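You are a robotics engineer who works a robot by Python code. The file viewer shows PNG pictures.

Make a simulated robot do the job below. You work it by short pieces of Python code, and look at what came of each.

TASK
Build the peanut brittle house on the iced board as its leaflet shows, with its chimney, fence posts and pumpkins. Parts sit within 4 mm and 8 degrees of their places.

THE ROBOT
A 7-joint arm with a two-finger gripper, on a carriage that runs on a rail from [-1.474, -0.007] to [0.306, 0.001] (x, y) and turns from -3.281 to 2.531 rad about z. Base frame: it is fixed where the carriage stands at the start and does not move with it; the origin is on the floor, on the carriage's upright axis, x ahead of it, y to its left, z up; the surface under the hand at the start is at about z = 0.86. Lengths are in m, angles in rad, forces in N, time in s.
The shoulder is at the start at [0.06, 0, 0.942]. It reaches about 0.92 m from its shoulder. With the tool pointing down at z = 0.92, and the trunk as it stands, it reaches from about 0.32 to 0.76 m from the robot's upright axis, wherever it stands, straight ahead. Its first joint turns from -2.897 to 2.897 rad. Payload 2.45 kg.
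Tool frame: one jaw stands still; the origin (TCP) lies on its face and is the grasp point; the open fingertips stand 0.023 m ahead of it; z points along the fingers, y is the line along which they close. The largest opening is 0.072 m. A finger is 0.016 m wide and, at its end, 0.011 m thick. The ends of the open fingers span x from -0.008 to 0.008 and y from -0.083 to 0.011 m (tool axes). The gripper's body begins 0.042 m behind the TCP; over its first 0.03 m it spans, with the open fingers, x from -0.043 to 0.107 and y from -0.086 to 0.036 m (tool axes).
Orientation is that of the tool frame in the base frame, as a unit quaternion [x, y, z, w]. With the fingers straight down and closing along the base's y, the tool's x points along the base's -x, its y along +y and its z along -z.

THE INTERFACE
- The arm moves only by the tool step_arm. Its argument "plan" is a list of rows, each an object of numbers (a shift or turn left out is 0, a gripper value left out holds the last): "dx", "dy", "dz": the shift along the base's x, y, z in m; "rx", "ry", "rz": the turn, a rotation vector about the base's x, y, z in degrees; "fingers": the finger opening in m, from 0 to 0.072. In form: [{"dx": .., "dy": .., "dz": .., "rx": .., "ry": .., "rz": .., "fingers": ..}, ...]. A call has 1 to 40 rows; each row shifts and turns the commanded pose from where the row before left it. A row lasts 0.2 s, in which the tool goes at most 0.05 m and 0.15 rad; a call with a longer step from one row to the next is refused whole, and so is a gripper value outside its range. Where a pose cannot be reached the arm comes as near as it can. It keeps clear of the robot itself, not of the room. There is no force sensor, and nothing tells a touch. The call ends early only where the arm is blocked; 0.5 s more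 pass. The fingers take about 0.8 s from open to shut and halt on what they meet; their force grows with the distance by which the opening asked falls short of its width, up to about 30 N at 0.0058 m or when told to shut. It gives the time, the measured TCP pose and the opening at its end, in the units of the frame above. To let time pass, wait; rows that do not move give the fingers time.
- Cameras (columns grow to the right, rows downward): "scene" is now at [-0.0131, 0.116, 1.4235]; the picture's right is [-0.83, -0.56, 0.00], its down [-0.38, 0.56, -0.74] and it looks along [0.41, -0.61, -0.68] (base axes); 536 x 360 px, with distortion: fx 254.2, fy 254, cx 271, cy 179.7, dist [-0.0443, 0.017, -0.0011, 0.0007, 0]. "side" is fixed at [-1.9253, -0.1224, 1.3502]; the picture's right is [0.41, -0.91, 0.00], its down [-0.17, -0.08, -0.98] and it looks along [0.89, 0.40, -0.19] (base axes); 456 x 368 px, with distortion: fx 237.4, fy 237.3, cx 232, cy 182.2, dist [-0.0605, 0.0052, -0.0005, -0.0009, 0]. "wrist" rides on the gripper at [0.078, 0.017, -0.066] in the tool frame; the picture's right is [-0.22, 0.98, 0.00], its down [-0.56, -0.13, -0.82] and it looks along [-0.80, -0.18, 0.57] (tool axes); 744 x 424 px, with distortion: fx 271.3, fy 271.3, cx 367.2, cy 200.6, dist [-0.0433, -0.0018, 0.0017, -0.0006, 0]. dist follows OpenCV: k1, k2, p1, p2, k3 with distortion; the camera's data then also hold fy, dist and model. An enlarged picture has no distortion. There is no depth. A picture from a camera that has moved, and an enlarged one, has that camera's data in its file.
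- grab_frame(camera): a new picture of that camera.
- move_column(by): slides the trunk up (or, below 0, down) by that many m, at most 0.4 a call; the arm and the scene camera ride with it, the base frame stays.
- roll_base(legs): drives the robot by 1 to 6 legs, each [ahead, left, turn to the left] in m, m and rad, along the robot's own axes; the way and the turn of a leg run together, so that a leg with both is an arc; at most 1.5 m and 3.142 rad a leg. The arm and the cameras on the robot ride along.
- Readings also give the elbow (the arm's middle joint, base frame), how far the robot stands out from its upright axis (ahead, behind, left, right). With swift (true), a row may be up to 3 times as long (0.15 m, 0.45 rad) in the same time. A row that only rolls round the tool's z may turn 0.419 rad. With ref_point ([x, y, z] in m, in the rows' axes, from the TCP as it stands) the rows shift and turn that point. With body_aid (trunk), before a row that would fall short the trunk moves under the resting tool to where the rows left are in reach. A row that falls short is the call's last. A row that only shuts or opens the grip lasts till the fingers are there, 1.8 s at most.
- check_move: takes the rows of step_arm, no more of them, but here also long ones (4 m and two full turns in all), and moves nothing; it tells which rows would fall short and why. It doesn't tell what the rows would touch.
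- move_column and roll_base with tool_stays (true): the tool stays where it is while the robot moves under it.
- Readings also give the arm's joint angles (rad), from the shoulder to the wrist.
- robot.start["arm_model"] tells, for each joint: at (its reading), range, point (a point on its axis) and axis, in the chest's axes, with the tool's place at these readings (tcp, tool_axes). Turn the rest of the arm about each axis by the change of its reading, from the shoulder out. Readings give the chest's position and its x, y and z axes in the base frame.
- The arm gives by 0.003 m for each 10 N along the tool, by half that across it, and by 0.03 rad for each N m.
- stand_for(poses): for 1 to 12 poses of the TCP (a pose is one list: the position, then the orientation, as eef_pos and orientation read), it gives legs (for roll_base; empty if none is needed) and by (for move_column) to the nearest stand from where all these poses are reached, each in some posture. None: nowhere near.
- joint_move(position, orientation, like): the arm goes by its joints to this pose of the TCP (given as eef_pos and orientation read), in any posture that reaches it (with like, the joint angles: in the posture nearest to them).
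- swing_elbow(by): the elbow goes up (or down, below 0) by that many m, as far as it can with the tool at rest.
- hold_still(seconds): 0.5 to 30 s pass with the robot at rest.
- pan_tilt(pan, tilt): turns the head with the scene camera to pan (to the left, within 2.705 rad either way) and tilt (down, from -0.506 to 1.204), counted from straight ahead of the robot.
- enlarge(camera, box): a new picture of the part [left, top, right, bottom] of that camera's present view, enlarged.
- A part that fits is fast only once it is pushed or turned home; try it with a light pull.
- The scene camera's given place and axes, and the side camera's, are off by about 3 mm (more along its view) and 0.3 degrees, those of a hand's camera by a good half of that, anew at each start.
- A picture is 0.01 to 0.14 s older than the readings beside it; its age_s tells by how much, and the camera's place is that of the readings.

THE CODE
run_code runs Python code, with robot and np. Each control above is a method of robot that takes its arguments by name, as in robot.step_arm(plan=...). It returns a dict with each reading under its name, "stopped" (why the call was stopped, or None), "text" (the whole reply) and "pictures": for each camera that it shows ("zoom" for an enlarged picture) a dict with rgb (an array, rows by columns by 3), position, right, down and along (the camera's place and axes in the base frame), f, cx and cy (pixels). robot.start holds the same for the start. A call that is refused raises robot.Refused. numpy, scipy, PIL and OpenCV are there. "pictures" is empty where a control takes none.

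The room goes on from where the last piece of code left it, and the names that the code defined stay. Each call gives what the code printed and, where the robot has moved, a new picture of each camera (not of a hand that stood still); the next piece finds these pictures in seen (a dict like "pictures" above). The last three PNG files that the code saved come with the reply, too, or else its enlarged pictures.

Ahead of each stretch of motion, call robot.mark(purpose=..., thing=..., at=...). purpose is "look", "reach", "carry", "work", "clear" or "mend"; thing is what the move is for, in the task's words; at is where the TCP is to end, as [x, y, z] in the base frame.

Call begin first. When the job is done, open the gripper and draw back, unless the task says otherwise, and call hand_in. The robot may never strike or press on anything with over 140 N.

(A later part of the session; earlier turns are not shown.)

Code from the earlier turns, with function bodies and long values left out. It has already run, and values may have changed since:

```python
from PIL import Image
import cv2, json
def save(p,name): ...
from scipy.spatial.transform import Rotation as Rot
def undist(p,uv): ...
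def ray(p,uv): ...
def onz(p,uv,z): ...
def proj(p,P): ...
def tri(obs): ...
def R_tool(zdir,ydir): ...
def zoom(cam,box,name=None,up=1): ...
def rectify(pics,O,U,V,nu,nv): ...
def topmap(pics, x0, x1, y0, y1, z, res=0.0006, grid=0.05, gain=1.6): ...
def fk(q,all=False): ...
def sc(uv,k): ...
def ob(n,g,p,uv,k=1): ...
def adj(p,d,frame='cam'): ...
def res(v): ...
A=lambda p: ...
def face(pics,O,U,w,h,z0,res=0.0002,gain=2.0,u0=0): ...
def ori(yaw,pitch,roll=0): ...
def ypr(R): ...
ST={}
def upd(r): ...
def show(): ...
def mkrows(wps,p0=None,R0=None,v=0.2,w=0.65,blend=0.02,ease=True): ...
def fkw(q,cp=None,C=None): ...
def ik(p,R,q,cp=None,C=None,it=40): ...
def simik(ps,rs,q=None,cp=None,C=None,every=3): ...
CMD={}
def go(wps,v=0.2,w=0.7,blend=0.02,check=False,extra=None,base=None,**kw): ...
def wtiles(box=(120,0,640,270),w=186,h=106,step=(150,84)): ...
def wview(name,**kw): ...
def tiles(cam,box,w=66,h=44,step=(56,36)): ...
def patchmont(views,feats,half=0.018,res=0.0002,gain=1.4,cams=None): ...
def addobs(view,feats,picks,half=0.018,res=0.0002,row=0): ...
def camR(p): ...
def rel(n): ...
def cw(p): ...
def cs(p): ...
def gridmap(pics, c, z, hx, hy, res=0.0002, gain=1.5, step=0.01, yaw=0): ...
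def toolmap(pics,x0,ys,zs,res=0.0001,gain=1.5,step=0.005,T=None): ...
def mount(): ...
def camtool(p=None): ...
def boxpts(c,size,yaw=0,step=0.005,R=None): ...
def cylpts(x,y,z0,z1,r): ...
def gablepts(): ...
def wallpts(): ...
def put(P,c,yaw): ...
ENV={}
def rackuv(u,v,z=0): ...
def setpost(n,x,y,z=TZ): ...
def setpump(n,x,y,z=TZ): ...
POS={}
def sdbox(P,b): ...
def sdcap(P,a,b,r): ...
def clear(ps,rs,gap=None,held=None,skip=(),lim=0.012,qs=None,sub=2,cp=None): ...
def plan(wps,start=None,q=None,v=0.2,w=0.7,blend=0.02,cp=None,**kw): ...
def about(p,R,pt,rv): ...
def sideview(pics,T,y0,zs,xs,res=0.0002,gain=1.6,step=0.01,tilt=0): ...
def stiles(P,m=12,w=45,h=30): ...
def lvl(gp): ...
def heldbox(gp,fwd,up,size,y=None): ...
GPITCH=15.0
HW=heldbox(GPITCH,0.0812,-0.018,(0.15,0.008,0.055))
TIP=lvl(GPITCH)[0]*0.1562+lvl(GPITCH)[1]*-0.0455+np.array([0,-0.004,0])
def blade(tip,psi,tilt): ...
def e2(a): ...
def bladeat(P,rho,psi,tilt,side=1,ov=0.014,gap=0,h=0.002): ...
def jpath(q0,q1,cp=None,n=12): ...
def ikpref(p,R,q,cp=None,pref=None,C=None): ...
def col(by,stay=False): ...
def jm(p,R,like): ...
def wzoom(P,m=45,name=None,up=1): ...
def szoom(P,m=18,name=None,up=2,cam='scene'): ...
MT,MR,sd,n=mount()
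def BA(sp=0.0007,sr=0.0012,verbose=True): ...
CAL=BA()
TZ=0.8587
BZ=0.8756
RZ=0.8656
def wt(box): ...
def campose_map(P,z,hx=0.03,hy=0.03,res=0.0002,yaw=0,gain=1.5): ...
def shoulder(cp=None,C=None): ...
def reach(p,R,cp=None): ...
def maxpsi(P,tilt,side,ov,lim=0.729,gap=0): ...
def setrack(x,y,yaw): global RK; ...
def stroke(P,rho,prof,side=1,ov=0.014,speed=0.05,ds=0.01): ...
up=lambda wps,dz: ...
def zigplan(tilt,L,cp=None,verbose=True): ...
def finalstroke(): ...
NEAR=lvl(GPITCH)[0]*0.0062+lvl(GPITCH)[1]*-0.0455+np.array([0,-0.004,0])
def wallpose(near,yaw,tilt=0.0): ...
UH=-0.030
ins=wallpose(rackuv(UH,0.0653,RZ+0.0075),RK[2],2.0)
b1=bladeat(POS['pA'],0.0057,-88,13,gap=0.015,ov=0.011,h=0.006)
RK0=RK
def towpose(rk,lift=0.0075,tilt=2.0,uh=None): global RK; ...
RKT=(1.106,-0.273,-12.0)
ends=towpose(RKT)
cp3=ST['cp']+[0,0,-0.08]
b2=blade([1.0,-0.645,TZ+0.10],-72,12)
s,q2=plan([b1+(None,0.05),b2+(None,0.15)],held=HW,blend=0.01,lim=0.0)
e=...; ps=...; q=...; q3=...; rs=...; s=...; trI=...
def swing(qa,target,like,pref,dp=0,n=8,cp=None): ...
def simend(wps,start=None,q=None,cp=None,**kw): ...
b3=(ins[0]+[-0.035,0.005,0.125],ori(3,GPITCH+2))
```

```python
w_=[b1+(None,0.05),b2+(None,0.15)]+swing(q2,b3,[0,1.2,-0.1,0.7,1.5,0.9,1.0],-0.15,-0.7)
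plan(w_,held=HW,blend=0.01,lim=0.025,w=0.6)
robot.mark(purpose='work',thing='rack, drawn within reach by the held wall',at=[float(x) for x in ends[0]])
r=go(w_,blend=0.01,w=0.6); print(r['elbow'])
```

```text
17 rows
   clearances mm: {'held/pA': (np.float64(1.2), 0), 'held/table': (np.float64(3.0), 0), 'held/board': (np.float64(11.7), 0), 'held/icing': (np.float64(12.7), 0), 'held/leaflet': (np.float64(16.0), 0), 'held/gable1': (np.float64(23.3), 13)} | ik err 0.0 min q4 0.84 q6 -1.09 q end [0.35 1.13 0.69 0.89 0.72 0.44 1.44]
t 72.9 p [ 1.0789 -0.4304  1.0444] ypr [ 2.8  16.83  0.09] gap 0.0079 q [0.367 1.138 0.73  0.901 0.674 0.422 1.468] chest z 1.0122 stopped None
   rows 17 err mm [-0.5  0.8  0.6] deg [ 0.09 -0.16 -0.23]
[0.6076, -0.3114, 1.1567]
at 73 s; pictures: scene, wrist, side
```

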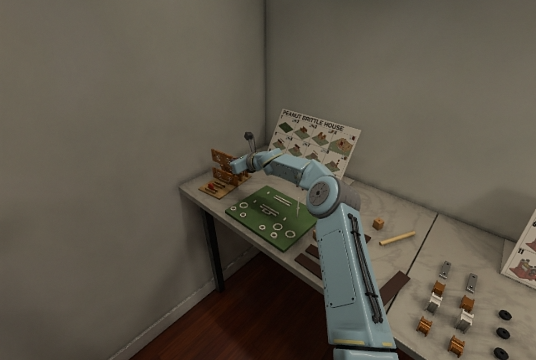

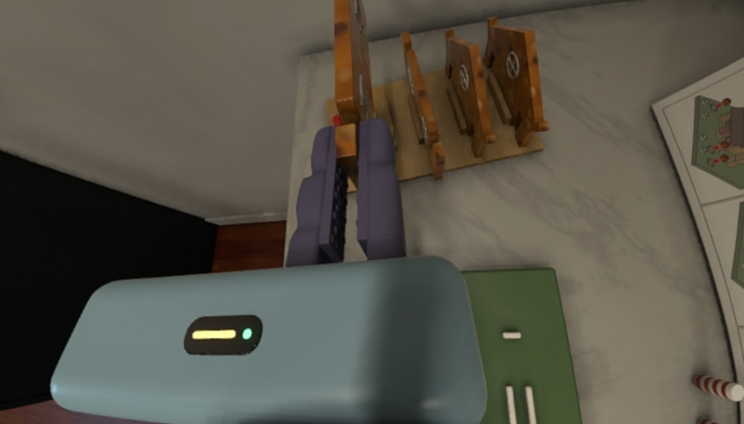

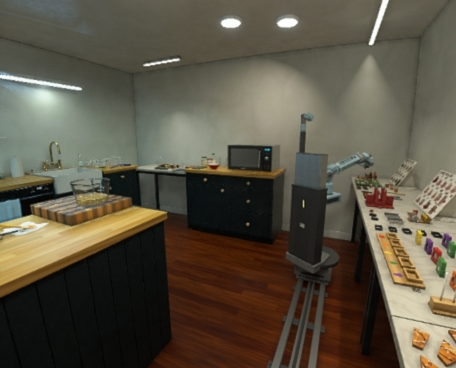

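```python
T=camtool();sp=stiles([T[0],T[0]+[0.17,0.02,0.01],T[0]+[0.17,0.02,-0.05],T[0]+[0,0,-0.05]])
Image.fromarray(sideview(sp,T,-0.008,(-0.03,0.18),(-0.07,0.03),tilt=15)).save('a.png')
v=wview('H5',box=(200,0,744,424));pics=[cw(p) for p in v['tiles']]
Image.fromarray(np.hstack([gridmap(pics,rackuv(0.05,0.11),RZ+0.012,0.07,0.12,res=0.00025,yaw=RK[2]),cv2.resize(toolmap(pics,0.008,(-0.03,0.02),(-0.01,0.06),T=T),(400,560))])).save('b.png')
cp3=ST['cp']+[0,0,-0.09];st=(CMD['p']+[0,0,-0.09],CMD['R'])
for pref in (None,0.0):
    q=ST['q'] if pref is None else ikpref(CMD['p'],CMD['R'],ST['q'],None,pref)[0]
    print(pref,fkw(q)[2][3])
    s,q=plan([(ins[0]+[0,0,0.013],ins[1],None,0.05),ins+(None,0.03)],start=st,q=q,cp=cp3,held=HW,blend=0.01,lim=0.02)
    s,q=plan([ends+(None,0.04)],start=s,q=q,cp=cp3,held=HW,blend=0.01,lim=0.02,skip=('rack','wall2','gable1','gable2','door'))
```

```text
None [ 0.6103 -0.3132  1.1565]
8 rows
   clearances mm: {'held/rack': (np.float64(0.5), 6), 'held/table': (np.float64(9.2), 8), 'motor/board': (np.float64(16.3), 8), 'motor/rings': (np.float64(16.8), 8)} | ik err 0.0 min q4 0.41 q6 0.43 q end [0.2  1.34 0.56 0.42 0.51 0.76 1.55]
17 rows
   clearances mm: {'motor/rings': (np.float64(4.7), 11), 'held/table': (np.float64(9.2), 1), 'motor/board': (np.float64(14.3), 5), 'held/board': (np.float64(15.4), 17), 'motor/icing': (np.float64(17.1), 7)} | ik err 0.0 min q4 0.42 q6 -0.61 q end [ 0.55  1.31  1.35  1.46  0.73 -0.61  1.57]
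0.0 [ 0.6529 -0.2518  1.1802]
8 rows
   clearances mm: {'held/rack': (np.float64(0.5), 6), 'held/table': (np.float64(9.2), 8), 'motor/board': (np.float64(16.3), 8), 'motor/rings': (np.float64(16.8), 8)} | ik err 0.0 min q4 0.41 q6 0.76 q end [ 0.08  1.32 -0.11  0.42  1.18  0.91  1.39]
17 rows
   clearances mm: {'motor/rings': (np.float64(4.7), 11), 'held/table': (np.float64(9.2), 1), 'motor/board': (np.float64(14.3), 5), 'held/board': (np.float64(15.4), 17), 'motor/icing': (np.float64(17.1), 7)} | ik err 0.0 min q4 0.42 q6 0.53 q end [-0.1   0.85 -0.06  1.46  2.43  0.59  0.31]
at 73 s; pictures: a.png, b.png
```

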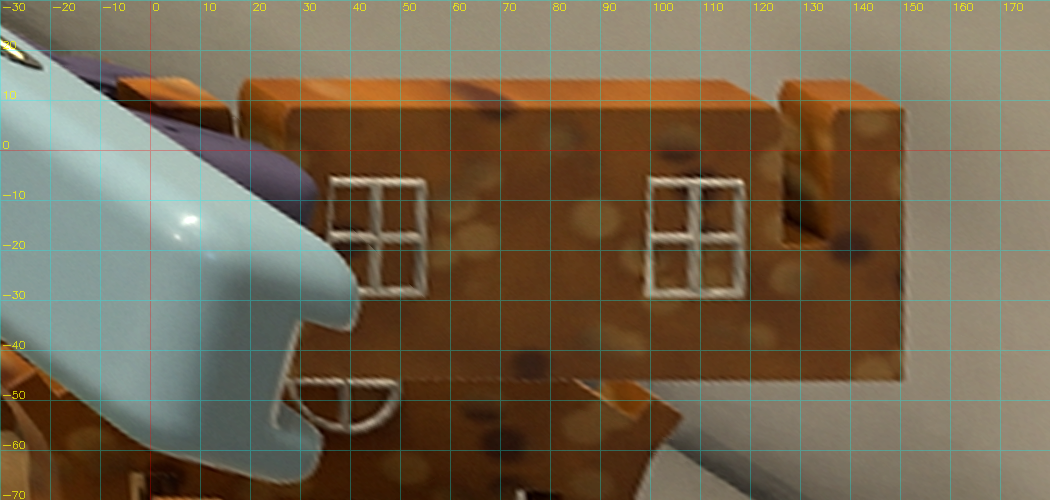

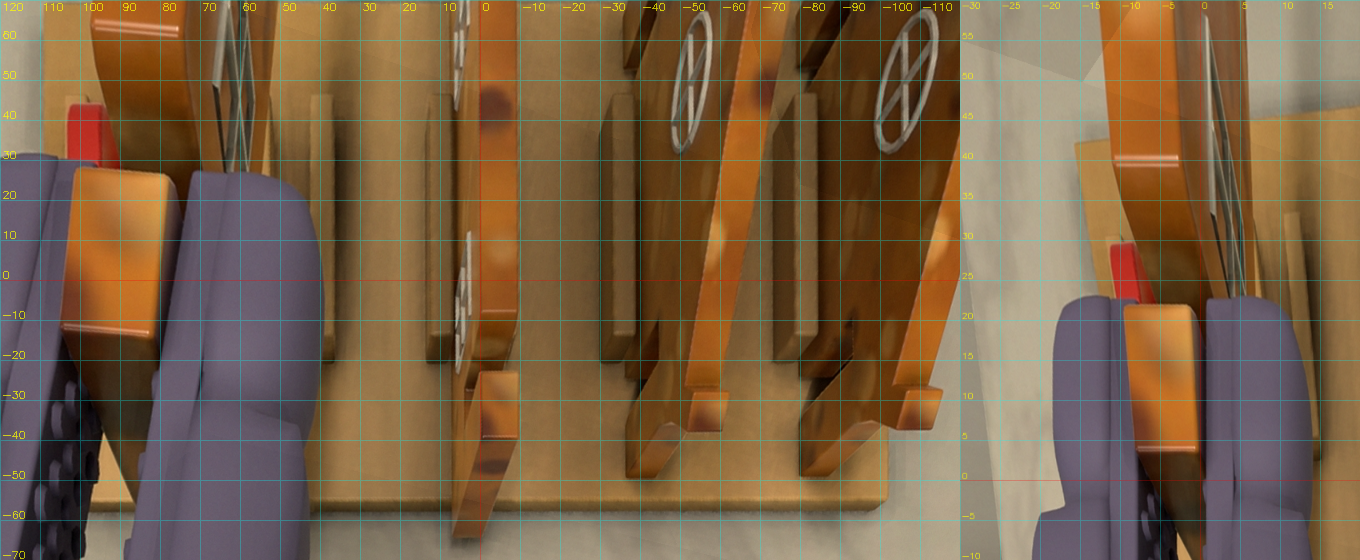

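```python
def toolray(T,uv_plane,x0=0.008):
    """ray (origin,dir) in the tool frame through the point (x0,y,z) of a toolmap"""
    o=MT+MR.apply(CAL['dW'][:3]);d=np.array([x0,uv_plane[0],uv_plane[1]])-o;return o,d/np.linalg.norm(d)
def hit(o,d,n,c): return o+d*((c-o@n)/(d@n))
f_,u_=lvl(15)
for top in (0.008,0.009,0.010):
    P=[hit(*toolray(T,yz),u_,top) for yz in ((-0.0081,0.004),(-0.0003,0.004),(-0.0106,0.0399),(-0.0028,0.0399))]
    print(top,[(round(p@f_*1000,1),round(p[1]*1000,2)) for p in P])
r=upd(robot.swing_elbow(by=0.03));show();print(r['text'][-200:])
col(-0.09)
```

```text
0.008 [(np.float64(5.1), np.float64(-7.68)), (np.float64(5.1), np.float64(0.0)), (np.float64(31.0), np.float64(-7.25)), (np.float64(31.0), np.float64(-0.32))]
0.009 [(np.float64(4.5), np.float64(-7.36)), (np.float64(4.5), np.float64(0.23)), (np.float64(30.1), np.float64(-6.93)), (np.float64(30.1), np.float64(-0.08))]
0.01 [(np.float64(3.9), np.float64(-7.04)), (np.float64(3.9), np.float64(0.46)), (np.float64(29.2), np.float64(-6.62)), (np.float64(29.2), np.float64(0.15))]
t 74.5 p [ 1.0793 -0.43    1.0445] ypr [ 2.8  16.83  0.09] gap 0.0079 q [0.119 1.047 0.042 0.901 1.349 0.738 1.143] chest z 1.0115 stopped None
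stands out: [0.914, 1.766, 0.223, 1.127]
chest position: [0.3033, 0.0005, 1.0115]
chest axes: [[0.8596, -0.511, -0.0001], [0.511, 0.8596, -0.0003], [0.0002, 0.0002, 1.0]]
head pan, tilt: [-0.3, 0.579]
t 76.1 p [ 1.0804 -0.4311  0.9543] ypr [ 2.63 16.83  0.06] gap 0.0079 q [0.108 1.047 0.01  0.897 1.365 0.752 1.145] chest z 0.9207 stopped None
at 76 s; pictures: scene, wrist, side
```

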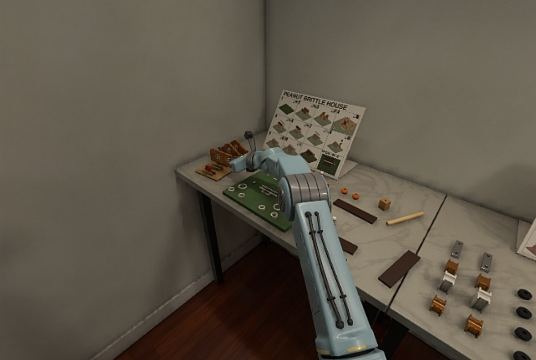

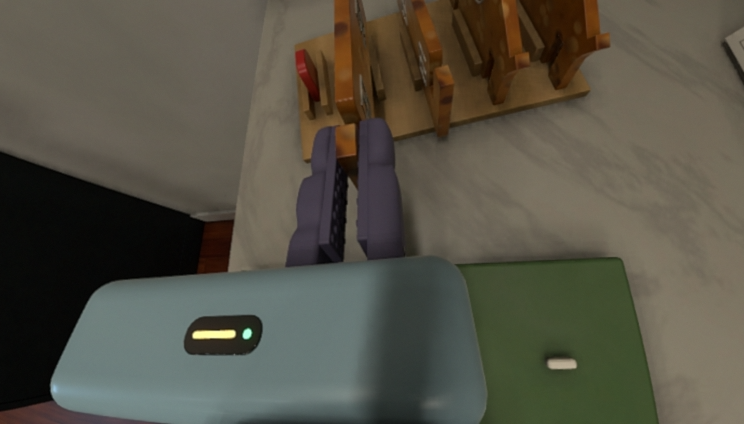

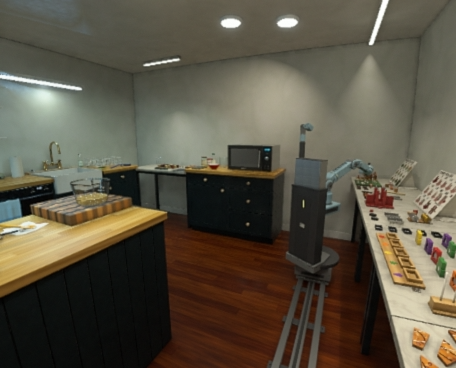

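```python
def setheld(near,top):
    global HW,NEAR,TIP
    f,u=lvl(GPITCH);HW=heldbox(GPITCH,near+0.075,top-0.0275,(0.15,0.008,0.055))
    NEAR=f*near+u*(top-0.055)+[0,-0.004,0];TIP=NEAR+f*0.15
setheld(0.0054,0.0075)
ins=wallpose(rackuv(UH,0.0653,RZ+0.0075),RK[2],2.0)
r=go([(ins[0]+[-0.004,0,0.022],ins[1],None,0.1),(ins[0]+[0,0,0.012],ins[1],None,0.05)],blend=0.01)
def levelframe(T):
    yaw=ypr(T[1])[0];return yaw
def relmap(zw,fw,lat,res=0.0001,step=0.005,gain=1.6,T=None,pics=None):
    """top view of the world plane z=zw, in a frame that follows the hand's heading: origin under the TCP, up = ahead, left = +"""
    T=camtool() if T is None else T;yaw=ypr(T[1])[0]
    c=T[0]+e2(yaw)*(fw[0]+fw[1])/2+e2(yaw+90)*(lat[0]+lat[1])/2
    if pics is None:
        f=cw(robot.grab_frame(camera='wrist')['pictures']['wrist'])
        cs_=np.array([T[0]+e2(yaw)*a+e2(yaw+90)*b for a in fw for b in lat]);cs_[:,2]=zw;uv=proj(f,cs_)
        box=(max(0,uv[:,0].min()-4),max(0,uv[:,1].min()-4),min(744,uv[:,0].max()+4),min(424,uv[:,1].max()+4))
        pics=[cw(p) for p in tiles('wrist',box,132,75,(110,60))]
    ex,ey=e2(yaw),e2(yaw+90);nu=int(round((lat[1]-lat[0])/res));nv=int(round((fw[1]-fw[0])/res))
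    O=T[0]+ex*fw[1]+ey*lat[1];O[2]=zw
    img=np.clip(rectify(pics,O,-ey*res,-ex*res,nu,nv)*gain,0,255).astype(np.uint8);ov=img.copy()
    for k in range(int(np.ceil(lat[0]/step-1e-6)),int(lat[1]/step+1e-6)+1):
        u=int(round((lat[1]-k*step)/res));cv2.line(ov,(u,0),(u,nv),(0,255,255) if k else (255,0,0),1);cv2.putText(img,str(int(round(k*step*1000))),(u+2,10),0,0.35,(255,255,0),1)
    for k in range(int(np.ceil(fw[0]/step-1e-6)),int(fw[1]/step+1e-6)+1):
        v=int(round((fw[1]-k*step)/res));cv2.line(ov,(0,v),(nu,v),(0,255,255) if k else (255,0,0),1);cv2.putText(img,str(int(round(k*step*1000))),(2,v-2),0,0.35,(255,255,0),1)
    return cv2.addWeighted(ov,.3,img,.7,0)
T=camtool();print(T[0],ypr(T[1]),'near',T[0]+T[1].apply(NEAR),'tip',T[0]+T[1].apply(TIP))
Image.fromarray(relmap(RZ+0.012,(0.05,0.14),(-0.04,0.06))).save('a.png')
```

```text
t 77.6 p [ 1.1146 -0.4355  0.9337] ypr [ 7.71 17.04  0.01] gap 0.0079 q [ 0.075  1.306 -0.113  0.394  1.143  0.922  1.447] chest z 0.9207 stopped None
   rows 5 err mm [-0.7  0.6  0.9] deg [ 0.    0.04 -0.29]
[ 1.1135 -0.4342  0.9342] [ 7.8762 17.1158  0.0219] near [ 1.1165 -0.4297  0.8866] tip [ 1.265  -0.4092  0.881 ]
at 78 s; pictures: scene, wrist, side, a.png
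```

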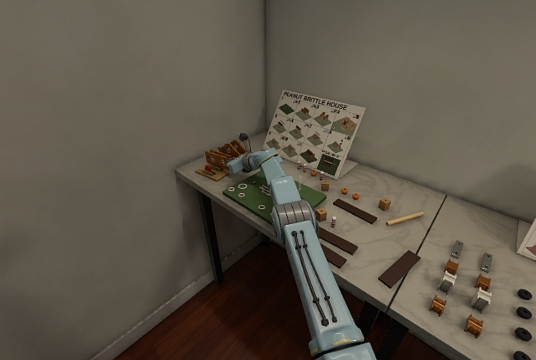

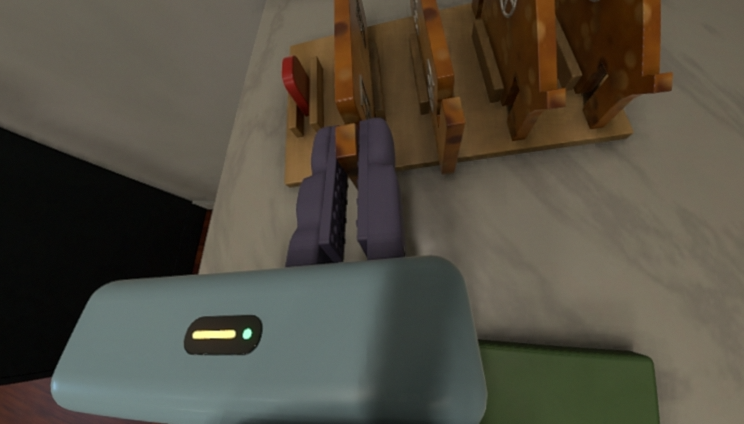

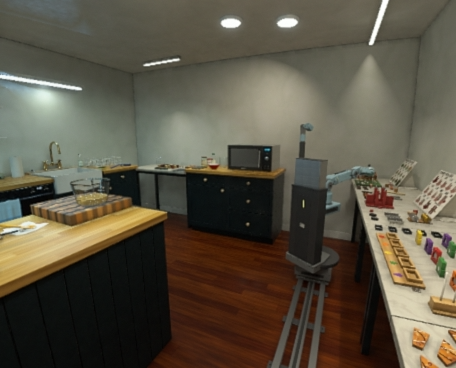

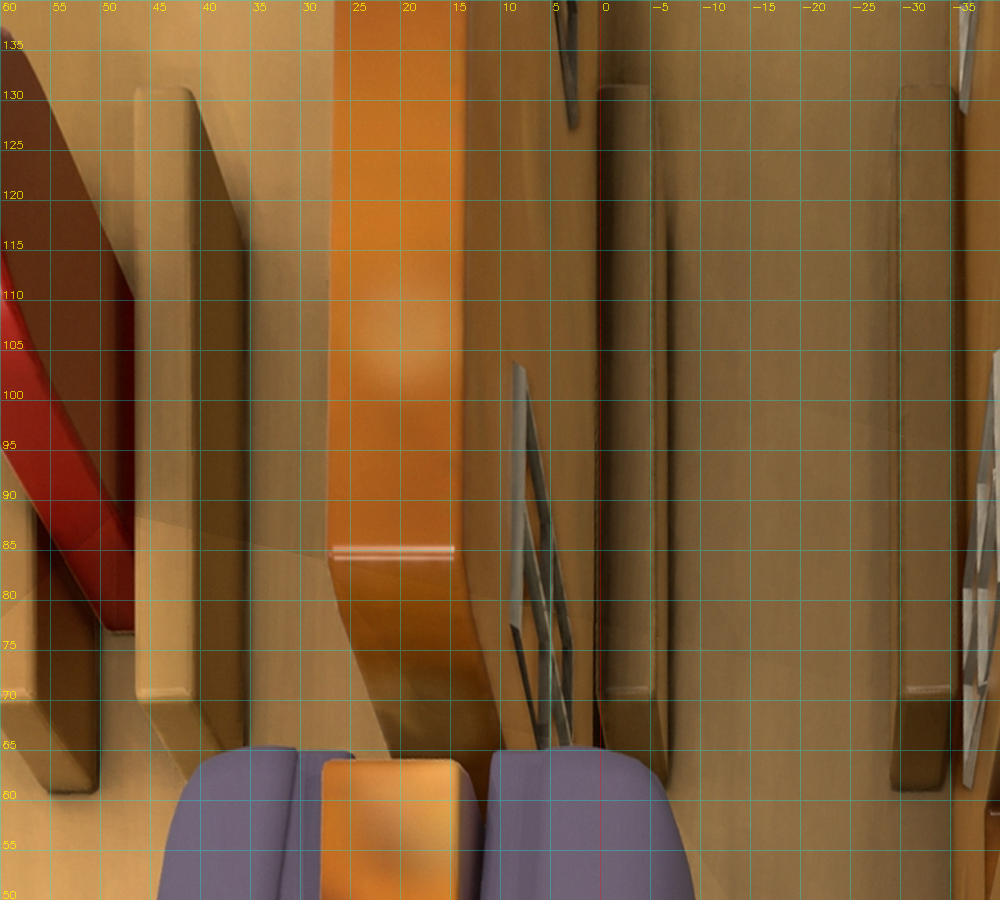

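```python
def shift(w,d): return (w[0]+np.array(d),)+tuple(w[1:])
dl=0.001*e2(RK[2]+90)
def towrk(f):
    # rack pose whose handle point runs on a straight line
    global RK
    k=RK;RK=RK0;h0=rackuv(UH,0.0653);RK=RKT;h1=rackuv(UH,0.0653);RK=k
    h=h0+(h1-h0)*f;a=RK0[2]+(RKT[2]-RK0[2])*(1-(1-f)**1.25);c=h-UH*e2(a)-0.0653*e2(a-90);return (c[0],c[1],a)
r=go([(CMD['p']+dl+[0,0,-0.001],CMD['R'],None,0.03),shift(ins,dl)+(None,0.03)],blend=0.006)
T=camtool();print('near',T[0]+T[1].apply(NEAR),'tip',T[0]+T[1].apply(TIP))
ims=[relmap(RZ+0.012,(0.04,0.14),(-0.04,0.06),res=0.00015,step=0.01)]
assert abs((T[0]+T[1].apply(TIP))[2]-(CMD['p']+CMD['R'].apply(TIP))[2])<0.004
r=go([towpose(towrk(f))+(None,0.035) for f in (0.1,0.2,0.3,0.4)],blend=0.012)
ims.append(relmap(RZ+0.012,(0.04,0.14),(-0.04,0.06),res=0.00015,step=0.01))
Image.fromarray(np.hstack(ims)).save('a.png');szoom([rackuv(0.03,0.08,0.88)],30,'b.png')
```

```text
t 78.6 p [ 1.1135 -0.4338  0.921 ] ypr [ 7.71 17.04  0.01] gap 0.0079 q [ 0.077  1.299 -0.086  0.447  1.168  0.901  1.391] chest z 0.9207 stopped None
   rows 3 err mm [-1.6  1.3  0.2] deg [ 0.    0.04 -0.29]
near [ 1.117  -0.4302  0.8728] tip [ 1.2656 -0.4099  0.8674]
t 80.8 p [ 1.0908 -0.3939  0.9201] ypr [-1.41 16.99 -0.13] gap 0.0079 q [0.096 1.028 0.138 1.056 1.642 0.553 0.892] chest z 0.9207 stopped None
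   rows 9 err mm [-1.6  1.2 -0.7] deg [-0.12 -0.01  0.06]
at 81 s; pictures: scene, wrist, side, a.png, b.png
```

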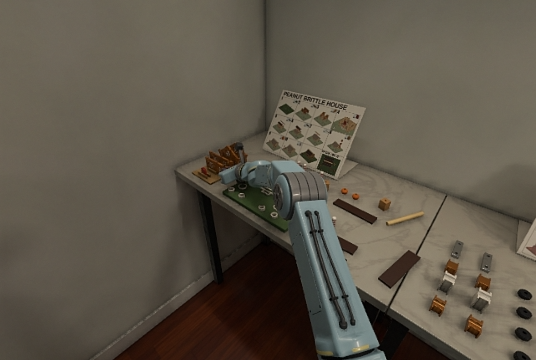

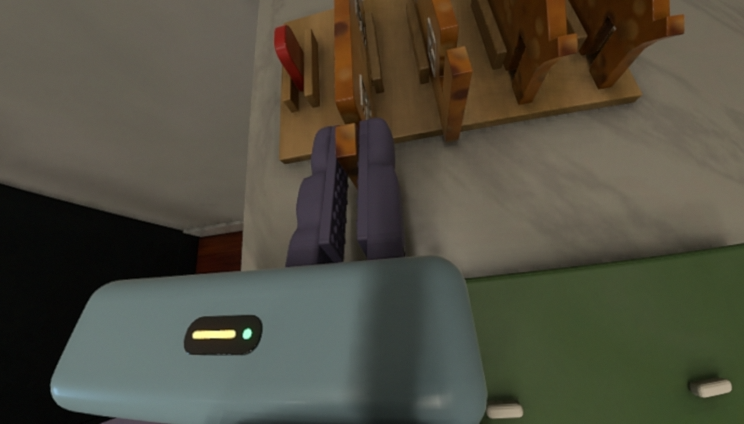

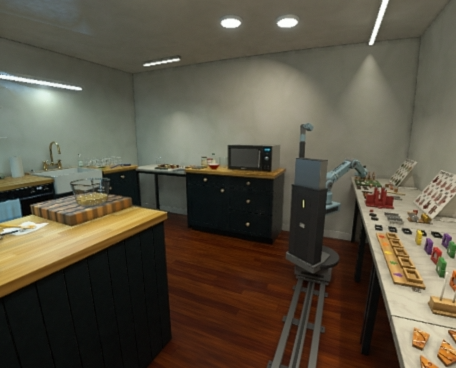

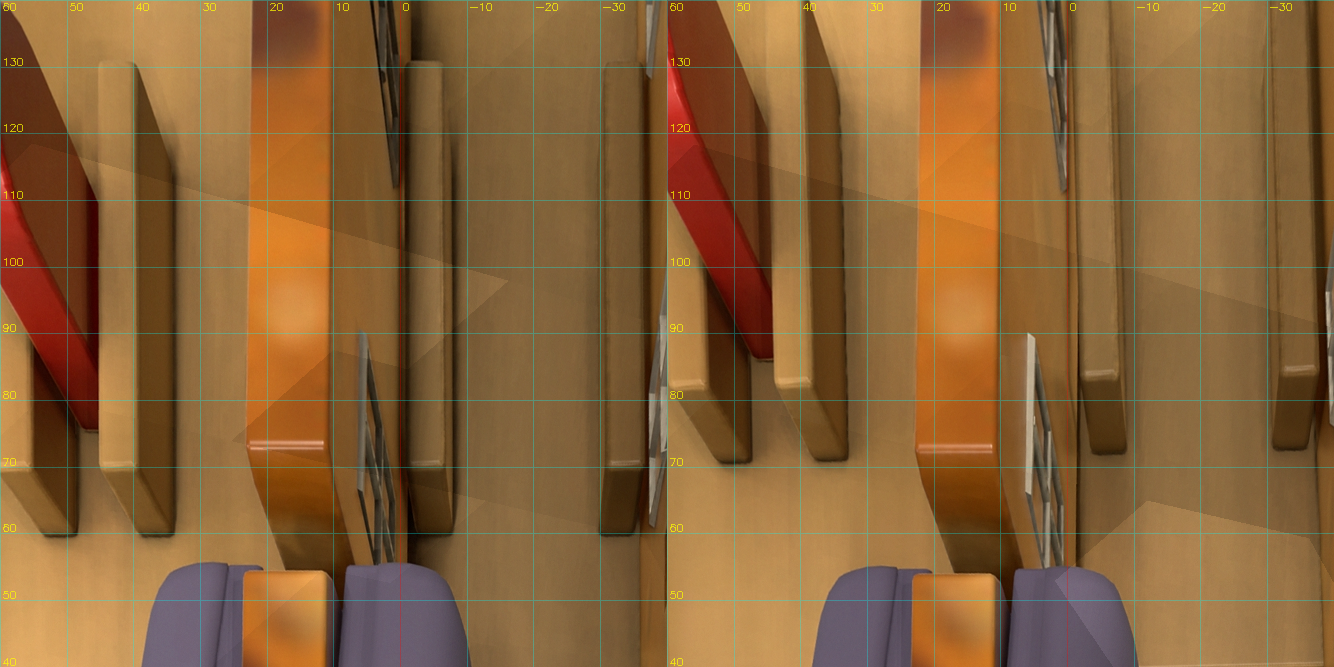

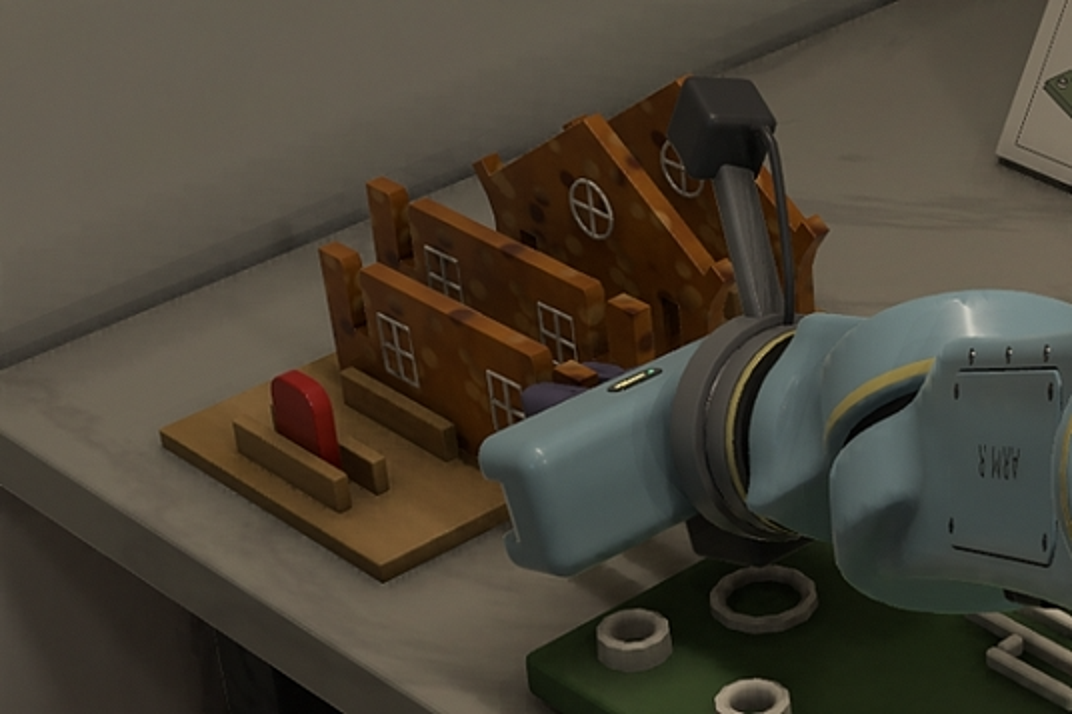

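```python
n0=CMD['p']+CMD['R'].apply(NEAR);y0=ypr(CMD['R'])[0];print(n0,y0)
n1=np.array([1.064,-0.322,n0[2]]);y1=-22
tow=[wallpose(n0+(n1-n0)*f,y0+(y1-y0)*f,2.0)+(None,0.035) for f in np.linspace(0.125,1,8)]
for dz in (0,-0.06):
    cp_=ST['cp']+[0,0,dz];q=ik(CMD['p'],CMD['R'],ST['q'],cp_)[0]
    rows,ps,rs=mkrows(tow,CMD['p'],CMD['R'],blend=0.012);qs=simik(ps,rs,q=q,cp=cp_,every=3)
    clear(ps,rs,qs=qs,cp=cp_,held=HW,lim=0.025,skip=('rack','wall2','gable1','gable2','door'))
```

```text
[ 1.0963 -0.3912  0.8731] -1.438659158479279
0 [ 1.0924 -0.3951  0.9208] [0.09 1.03 0.14 1.05 1.64 0.55 0.9 ] 0.0 elb [ 0.655 -0.243  1.096]
3 [ 1.0867 -0.3831  0.9208] [0.08 0.99 0.15 1.15 1.87 0.49 0.72] 0.0 elb [ 0.651 -0.233  1.113]
6 [ 1.0785 -0.3657  0.9208] [-0.    0.93  0.05  1.28  2.22  0.49  0.49] 0.0 elb [ 0.655 -0.205  1.134]
9 [ 1.0701 -0.348   0.9208] [-0.13  0.88 -0.09  1.38  2.49  0.52  0.35] 0.0 elb [ 0.663 -0.167  1.15 ]
12 [ 1.0618 -0.3303  0.9208] [-0.26  0.85 -0.23  1.46  2.73  0.54  0.26] 0.0 elb [ 0.67  -0.129  1.159]
14 [ 1.059  -0.3243  0.9208] [-0.3   0.85 -0.28  1.49  2.8   0.54  0.23] 0.0 elb [ 0.673 -0.116  1.161]
   clearances mm: {'motor/rings': (np.float64(6.7), 2), 'held/table': (np.float64(9.2), 0), 'held/board': (np.float64(15.9), 14), 'motor/board': (np.float64(16.3), 0), 'motor/icing': (np.float64(19.3), 1)} | ik err 0.0 min q4 1.05 q6 0.48 q end [-0.3   0.85 -0.28  1.49  2.8   0.54  0.23]
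0 [ 1.0924 -0.3951  0.9208] [0.07 0.96 0.09 1.   1.45 0.56 1.16] 0.0 elb [ 0.649 -0.23   1.061]
3 [ 1.0867 -0.3831  0.9208] [0.07 0.91 0.13 1.11 1.64 0.45 1.01] 0.0 elb [ 0.641 -0.223  1.078]
6 [ 1.0785 -0.3657  0.9208] [0.01 0.85 0.09 1.23 2.03 0.39 0.73] 0.0 elb [ 0.638 -0.2    1.099]
9 [ 1.0701 -0.348   0.9208] [-0.13  0.8  -0.09  1.34  2.35  0.41  0.55] 0.0 elb [ 0.646 -0.16   1.115]
12 [ 1.0618 -0.3303  0.9208] [-0.28  0.78 -0.28  1.42  2.6   0.42  0.46] 0.0 elb [ 0.653 -0.118  1.125]
14 [ 1.059  -0.3243  0.9208] [-0.34  0.77 -0.34  1.45  2.68  0.42  0.43] 0.0 elb [ 0.655 -0.103  1.126]
   clearances mm: {'motor/rings': (np.float64(6.7), 2), 'held/table': (np.float64(9.2), 0), 'held/board': (np.float64(15.9), 14), 'motor/board': (np.float64(16.3), 0), 'motor/icing': (np.float64(19.3), 1)} | ik err 0.0 min q4 1.0 q6 0.39 q end [-0.34  0.77 -0.34  1.45  2.68  0.42  0.43]
at 81 s; pictures: none, as the robot has not moved
```

```python
r=go(tow[:6],blend=0.012)
def rackview(name='a.png',z=None):
    T=camtool();print('T',T[0],ypr(T[1]))
    Image.fromarray(relmap(RZ if z is None else z,(0.0,0.16),(-0.17,0.09),res=0.0002,step=0.01,T=T)).save(name);return T
T=rackview();szoom([[1.13,-0.38,0.88]],32,'b.png')
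```

```text
t 83.2 p [ 1.068  -0.3424  0.9217] ypr [-16.4   16.87   0.2 ] gap 0.0079 q [-0.173  0.871 -0.148  1.41   2.56   0.541  0.326] chest z 0.9207 stopped None
   rows 11 err mm [ 0.7 -0.4  0.9] deg [ 0.14 -0.18  0.4 ]
T [ 1.067  -0.3425  0.92  ] [-16.5387  16.7893   0.2625]
at 83 s; pictures: scene, wrist, side, a.png, b.png
```

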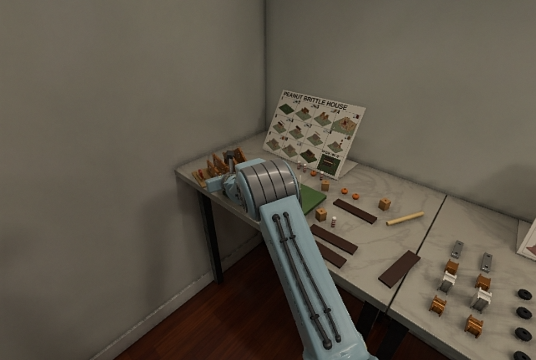

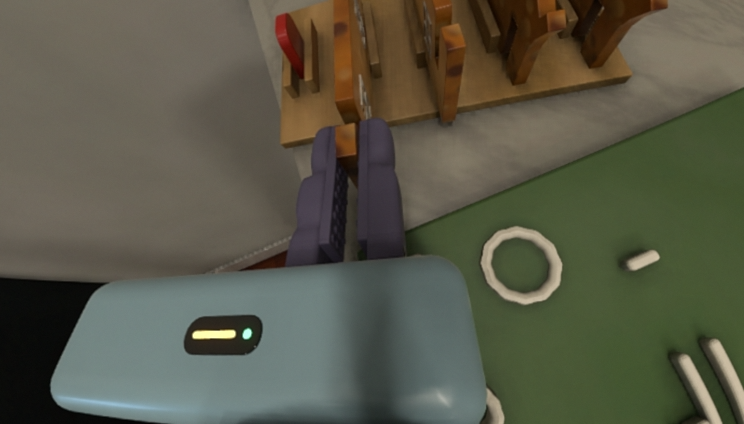

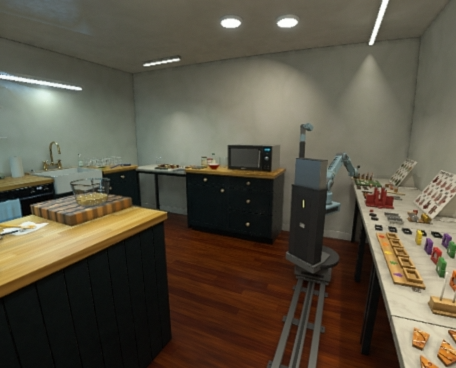

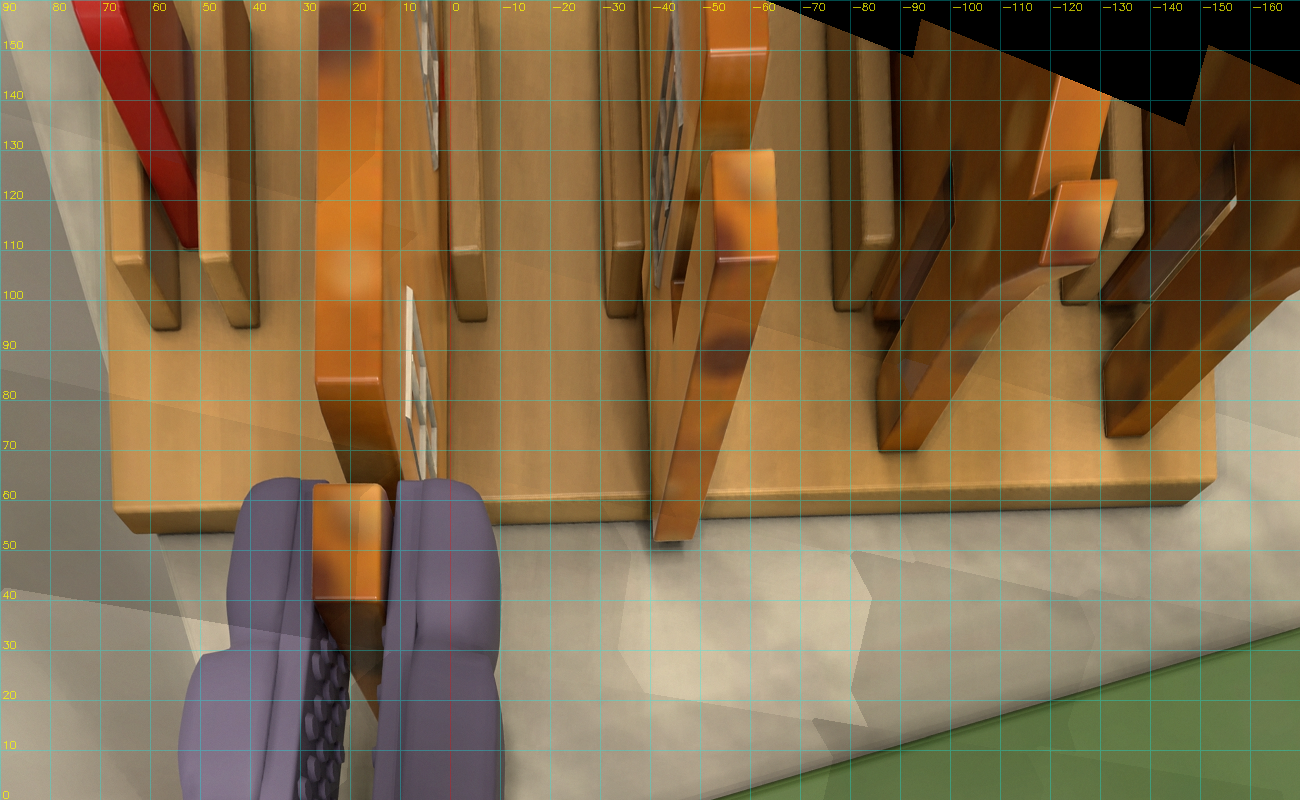

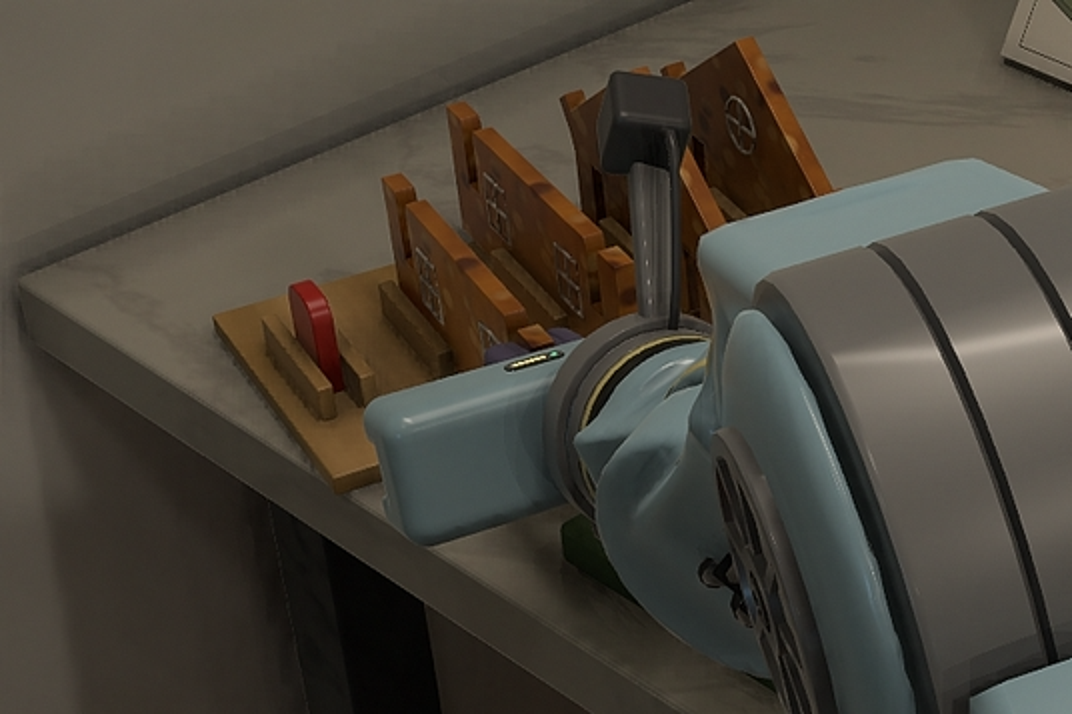

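```python
def setrack_rel(T,fwd,lat,dyaw):
    y=ypr(T[1])[0];c=T[0]+e2(y)*fwd+e2(y+90)*lat;setrack(c[0],c[1],y+dyaw);print('rack',np.round(RK,4),'rk3',rackuv(0,0.22)[:2])
setrack_rel(T,0.0585,0.0673,1.45)
n0=CMD['p']+CMD['R'].apply(NEAR);y0=ypr(CMD['R'])[0]
n1=np.array([1.057,-0.312,n0[2]]);y1=-22
tow=[wallpose(n0+(n1-n0)*f,y0+(y1-y0)*f,2.0)+(None,0.03) for f in (0.33,0.67,1)]
plan(tow,held=HW,lim=0.025,skip=('rack','wall2','gable1','gable2','door'));go(tow,blend=0.012,check=True)
r=go(tow,blend=0.012)
T=rackview();szoom([[1.13,-0.38,0.88]],32,'b.png')
```

```text
rack [  1.1422  -0.2947 -15.0887] rk3 [ 1.0849 -0.5071]
9 rows
   clearances mm: {'motor/rings': (np.float64(7.8), 0), 'held/table': (np.float64(9.2), 0), 'held/board': (np.float64(10.8), 7), 'motor/board': (np.float64(16.3), 4)} | ik err 0.0 min q4 1.41 q6 0.53 q end [-0.33  0.83 -0.3   1.53  2.81  0.57  0.22]
0 [ 1.0673 -0.342   0.9208] [-0.18  0.87 -0.15  1.41  2.57  0.53  0.33] 0.0 elb [ 0.667 -0.153  1.153]
4 [ 1.0597 -0.3281  0.9208] [-0.26  0.85 -0.23  1.48  2.69  0.56  0.27] 0.0 elb [ 0.669 -0.129  1.161]
8 [ 1.052  -0.3143  0.9208] [-0.33  0.83 -0.3   1.53  2.81  0.57  0.22] 0.0 elb [ 0.671 -0.106  1.167]
8 every row is in reach
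t 85.2 p [ 1.0524 -0.3149  0.921 ] ypr [-21.88  16.93   0.21] gap 0.0079 q [-0.386  0.848 -0.389  1.532  2.761  0.588  0.323] chest z 0.9224 stopped None
   rows 8 err mm [ 0.4 -0.6  0.2] deg [ 0.16 -0.14  0.06]
T [ 1.052  -0.3151  0.9199] [-21.9594  17.0215   0.1415]
at 85 s; pictures: scene, wrist, side, a.png, b.png
```

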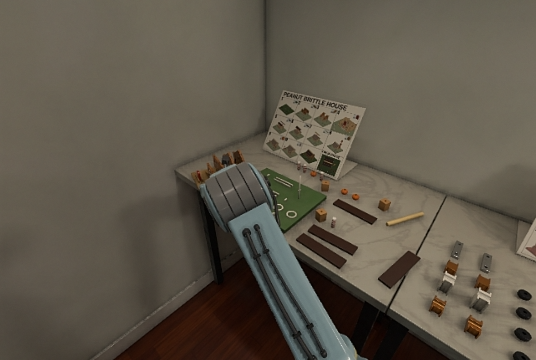

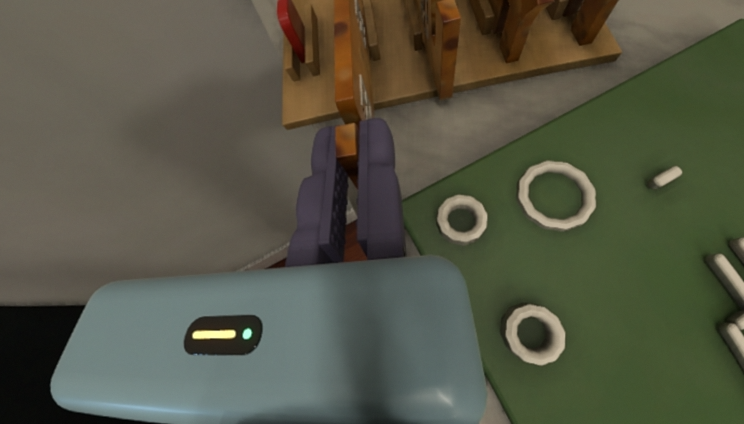

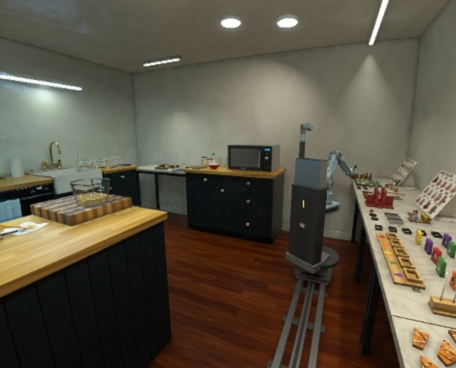

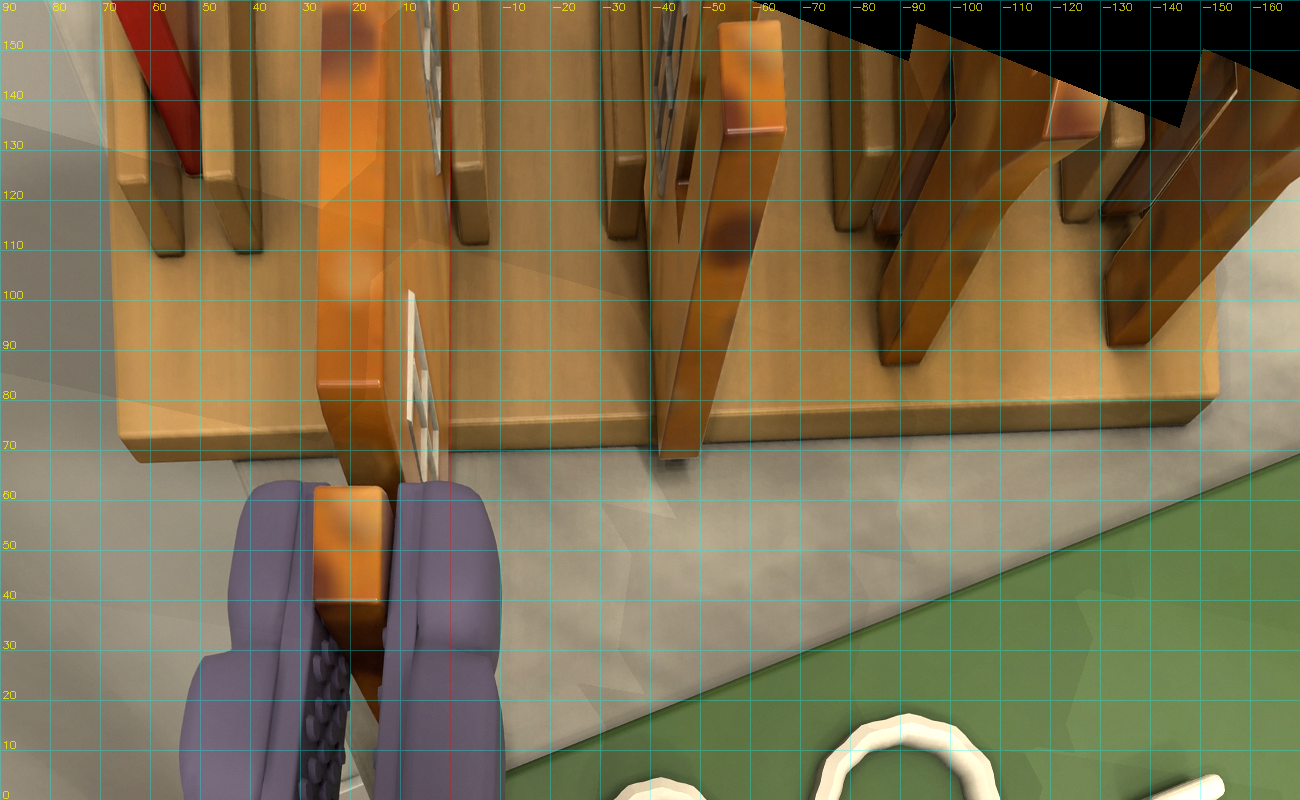

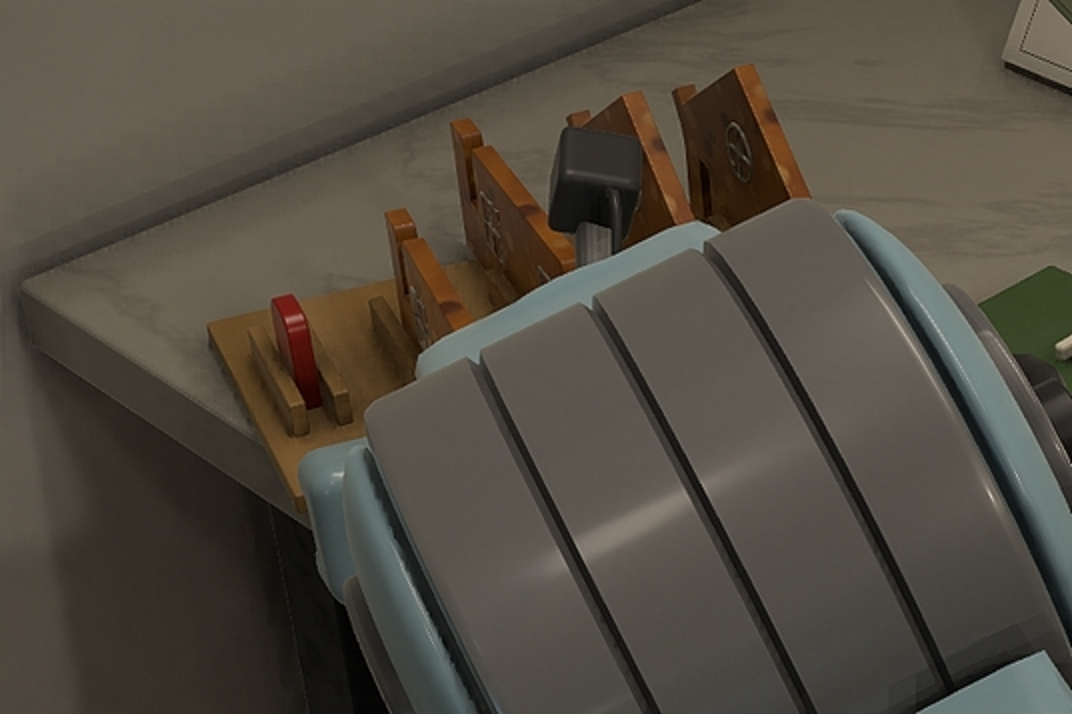

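```python
setrack_rel(T,0.0733,0.0663,2.1)
ENV['icing']=np.vstack([boxpts([0.920,y,BZ+0.0035],(0.085,0.0045,0.007)) for y in (-0.429,-0.443,-0.509,-0.523)]+[boxpts([x,y,BZ+0.0035],(0.005,0.014,0.007)) for x in (0.8417,0.9985) for y in (-0.436,-0.516)]+[boxpts([0.920,-0.418,BZ+0.0035],(0.038,0.012,0.007))])
n0=CMD['p']+CMD['R'].apply(NEAR)
tipc=n0+0.13*e2(-22)
pa,Ra=about(CMD['p'],CMD['R'],tipc,[0,0,1.5])
PB=wallpose([0.8451,-0.516,BZ],-0.1,0)
wps=[(pa+[0,0,0.001],Ra,None,0.03),(pa+[0,0,0.022],Ra,None,0.06),(pa+[-0.04,-0.01,0.085],ori(-16,18),None),(np.array([0.93,-0.42,1.04]),ori(-7,17),None),(PB[0]+[0.002,0.008,0.115],PB[1],None),(PB[0]+[-0.006,0,0.085],PB[1],None,0.15),(PB[0]+[-0.004,0,0.03],PB[1],None,0.12),(PB[0]+[0,0,0.0105],PB[1],None,0.06)]
plan(wps,held=HW,blend=0.012,lim=0.025);go(wps,blend=0.012,check=True)
```

```text
rack [  1.1447  -0.281  -19.8594] rk3 [ 1.07   -0.4879]
18 rows
   clearances mm: {'held/rack': (np.float64(-1.2), 0), 'held/icing': (np.float64(3.5), 18), 'body/stick': (np.float64(7.8), 18), 'held/table': (np.float64(9.2), 0), 'held/board': (np.float64(9.2), 1), 'motor/stick': (np.float64(13.6), 18), 'motor/rings': (np.float64(13.6), 1), 'motor/board': (np.float64(16.3), 0), 'fmov/stick': (np.float64(19.7), 18)} | ik err 0.0 min q4 1.48 q6 0.51 q end [0.51 0.8  0.06 1.53 1.45 1.11 0.51]
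0 [ 1.052  -0.3143  0.9208] [-0.39  0.85 -0.39  1.53  2.76  0.59  0.32] 0.0 elb [ 0.677 -0.093  1.164]
4 [ 1.0372 -0.321   0.9641] [-0.3   0.75 -0.3   1.55  2.6   0.54  0.39] 0.0 elb [ 0.646 -0.112  1.196]
8 [ 0.9437 -0.4043  1.0339] [0.17 0.58 0.01 1.59 1.82 0.66 0.73] 0.0 elb [ 0.55  -0.195  1.24 ]
12 [ 0.8434 -0.5102  1.0313] [0.47 0.66 0.02 1.48 1.35 1.09 0.76] 0.0 elb [ 0.505 -0.265  1.22 ]
16 [ 0.8373 -0.52    0.9456] [0.51 0.78 0.06 1.53 1.44 1.12 0.54] 0.0 elb [ 0.514 -0.3    1.183]
18 [ 0.8397 -0.52    0.9336] [0.51 0.8  0.06 1.53 1.45 1.11 0.51] 0.0 elb [ 0.517 -0.305  1.177]
18 every row is in reach
at 85 s; pictures: scene, wrist, side
```

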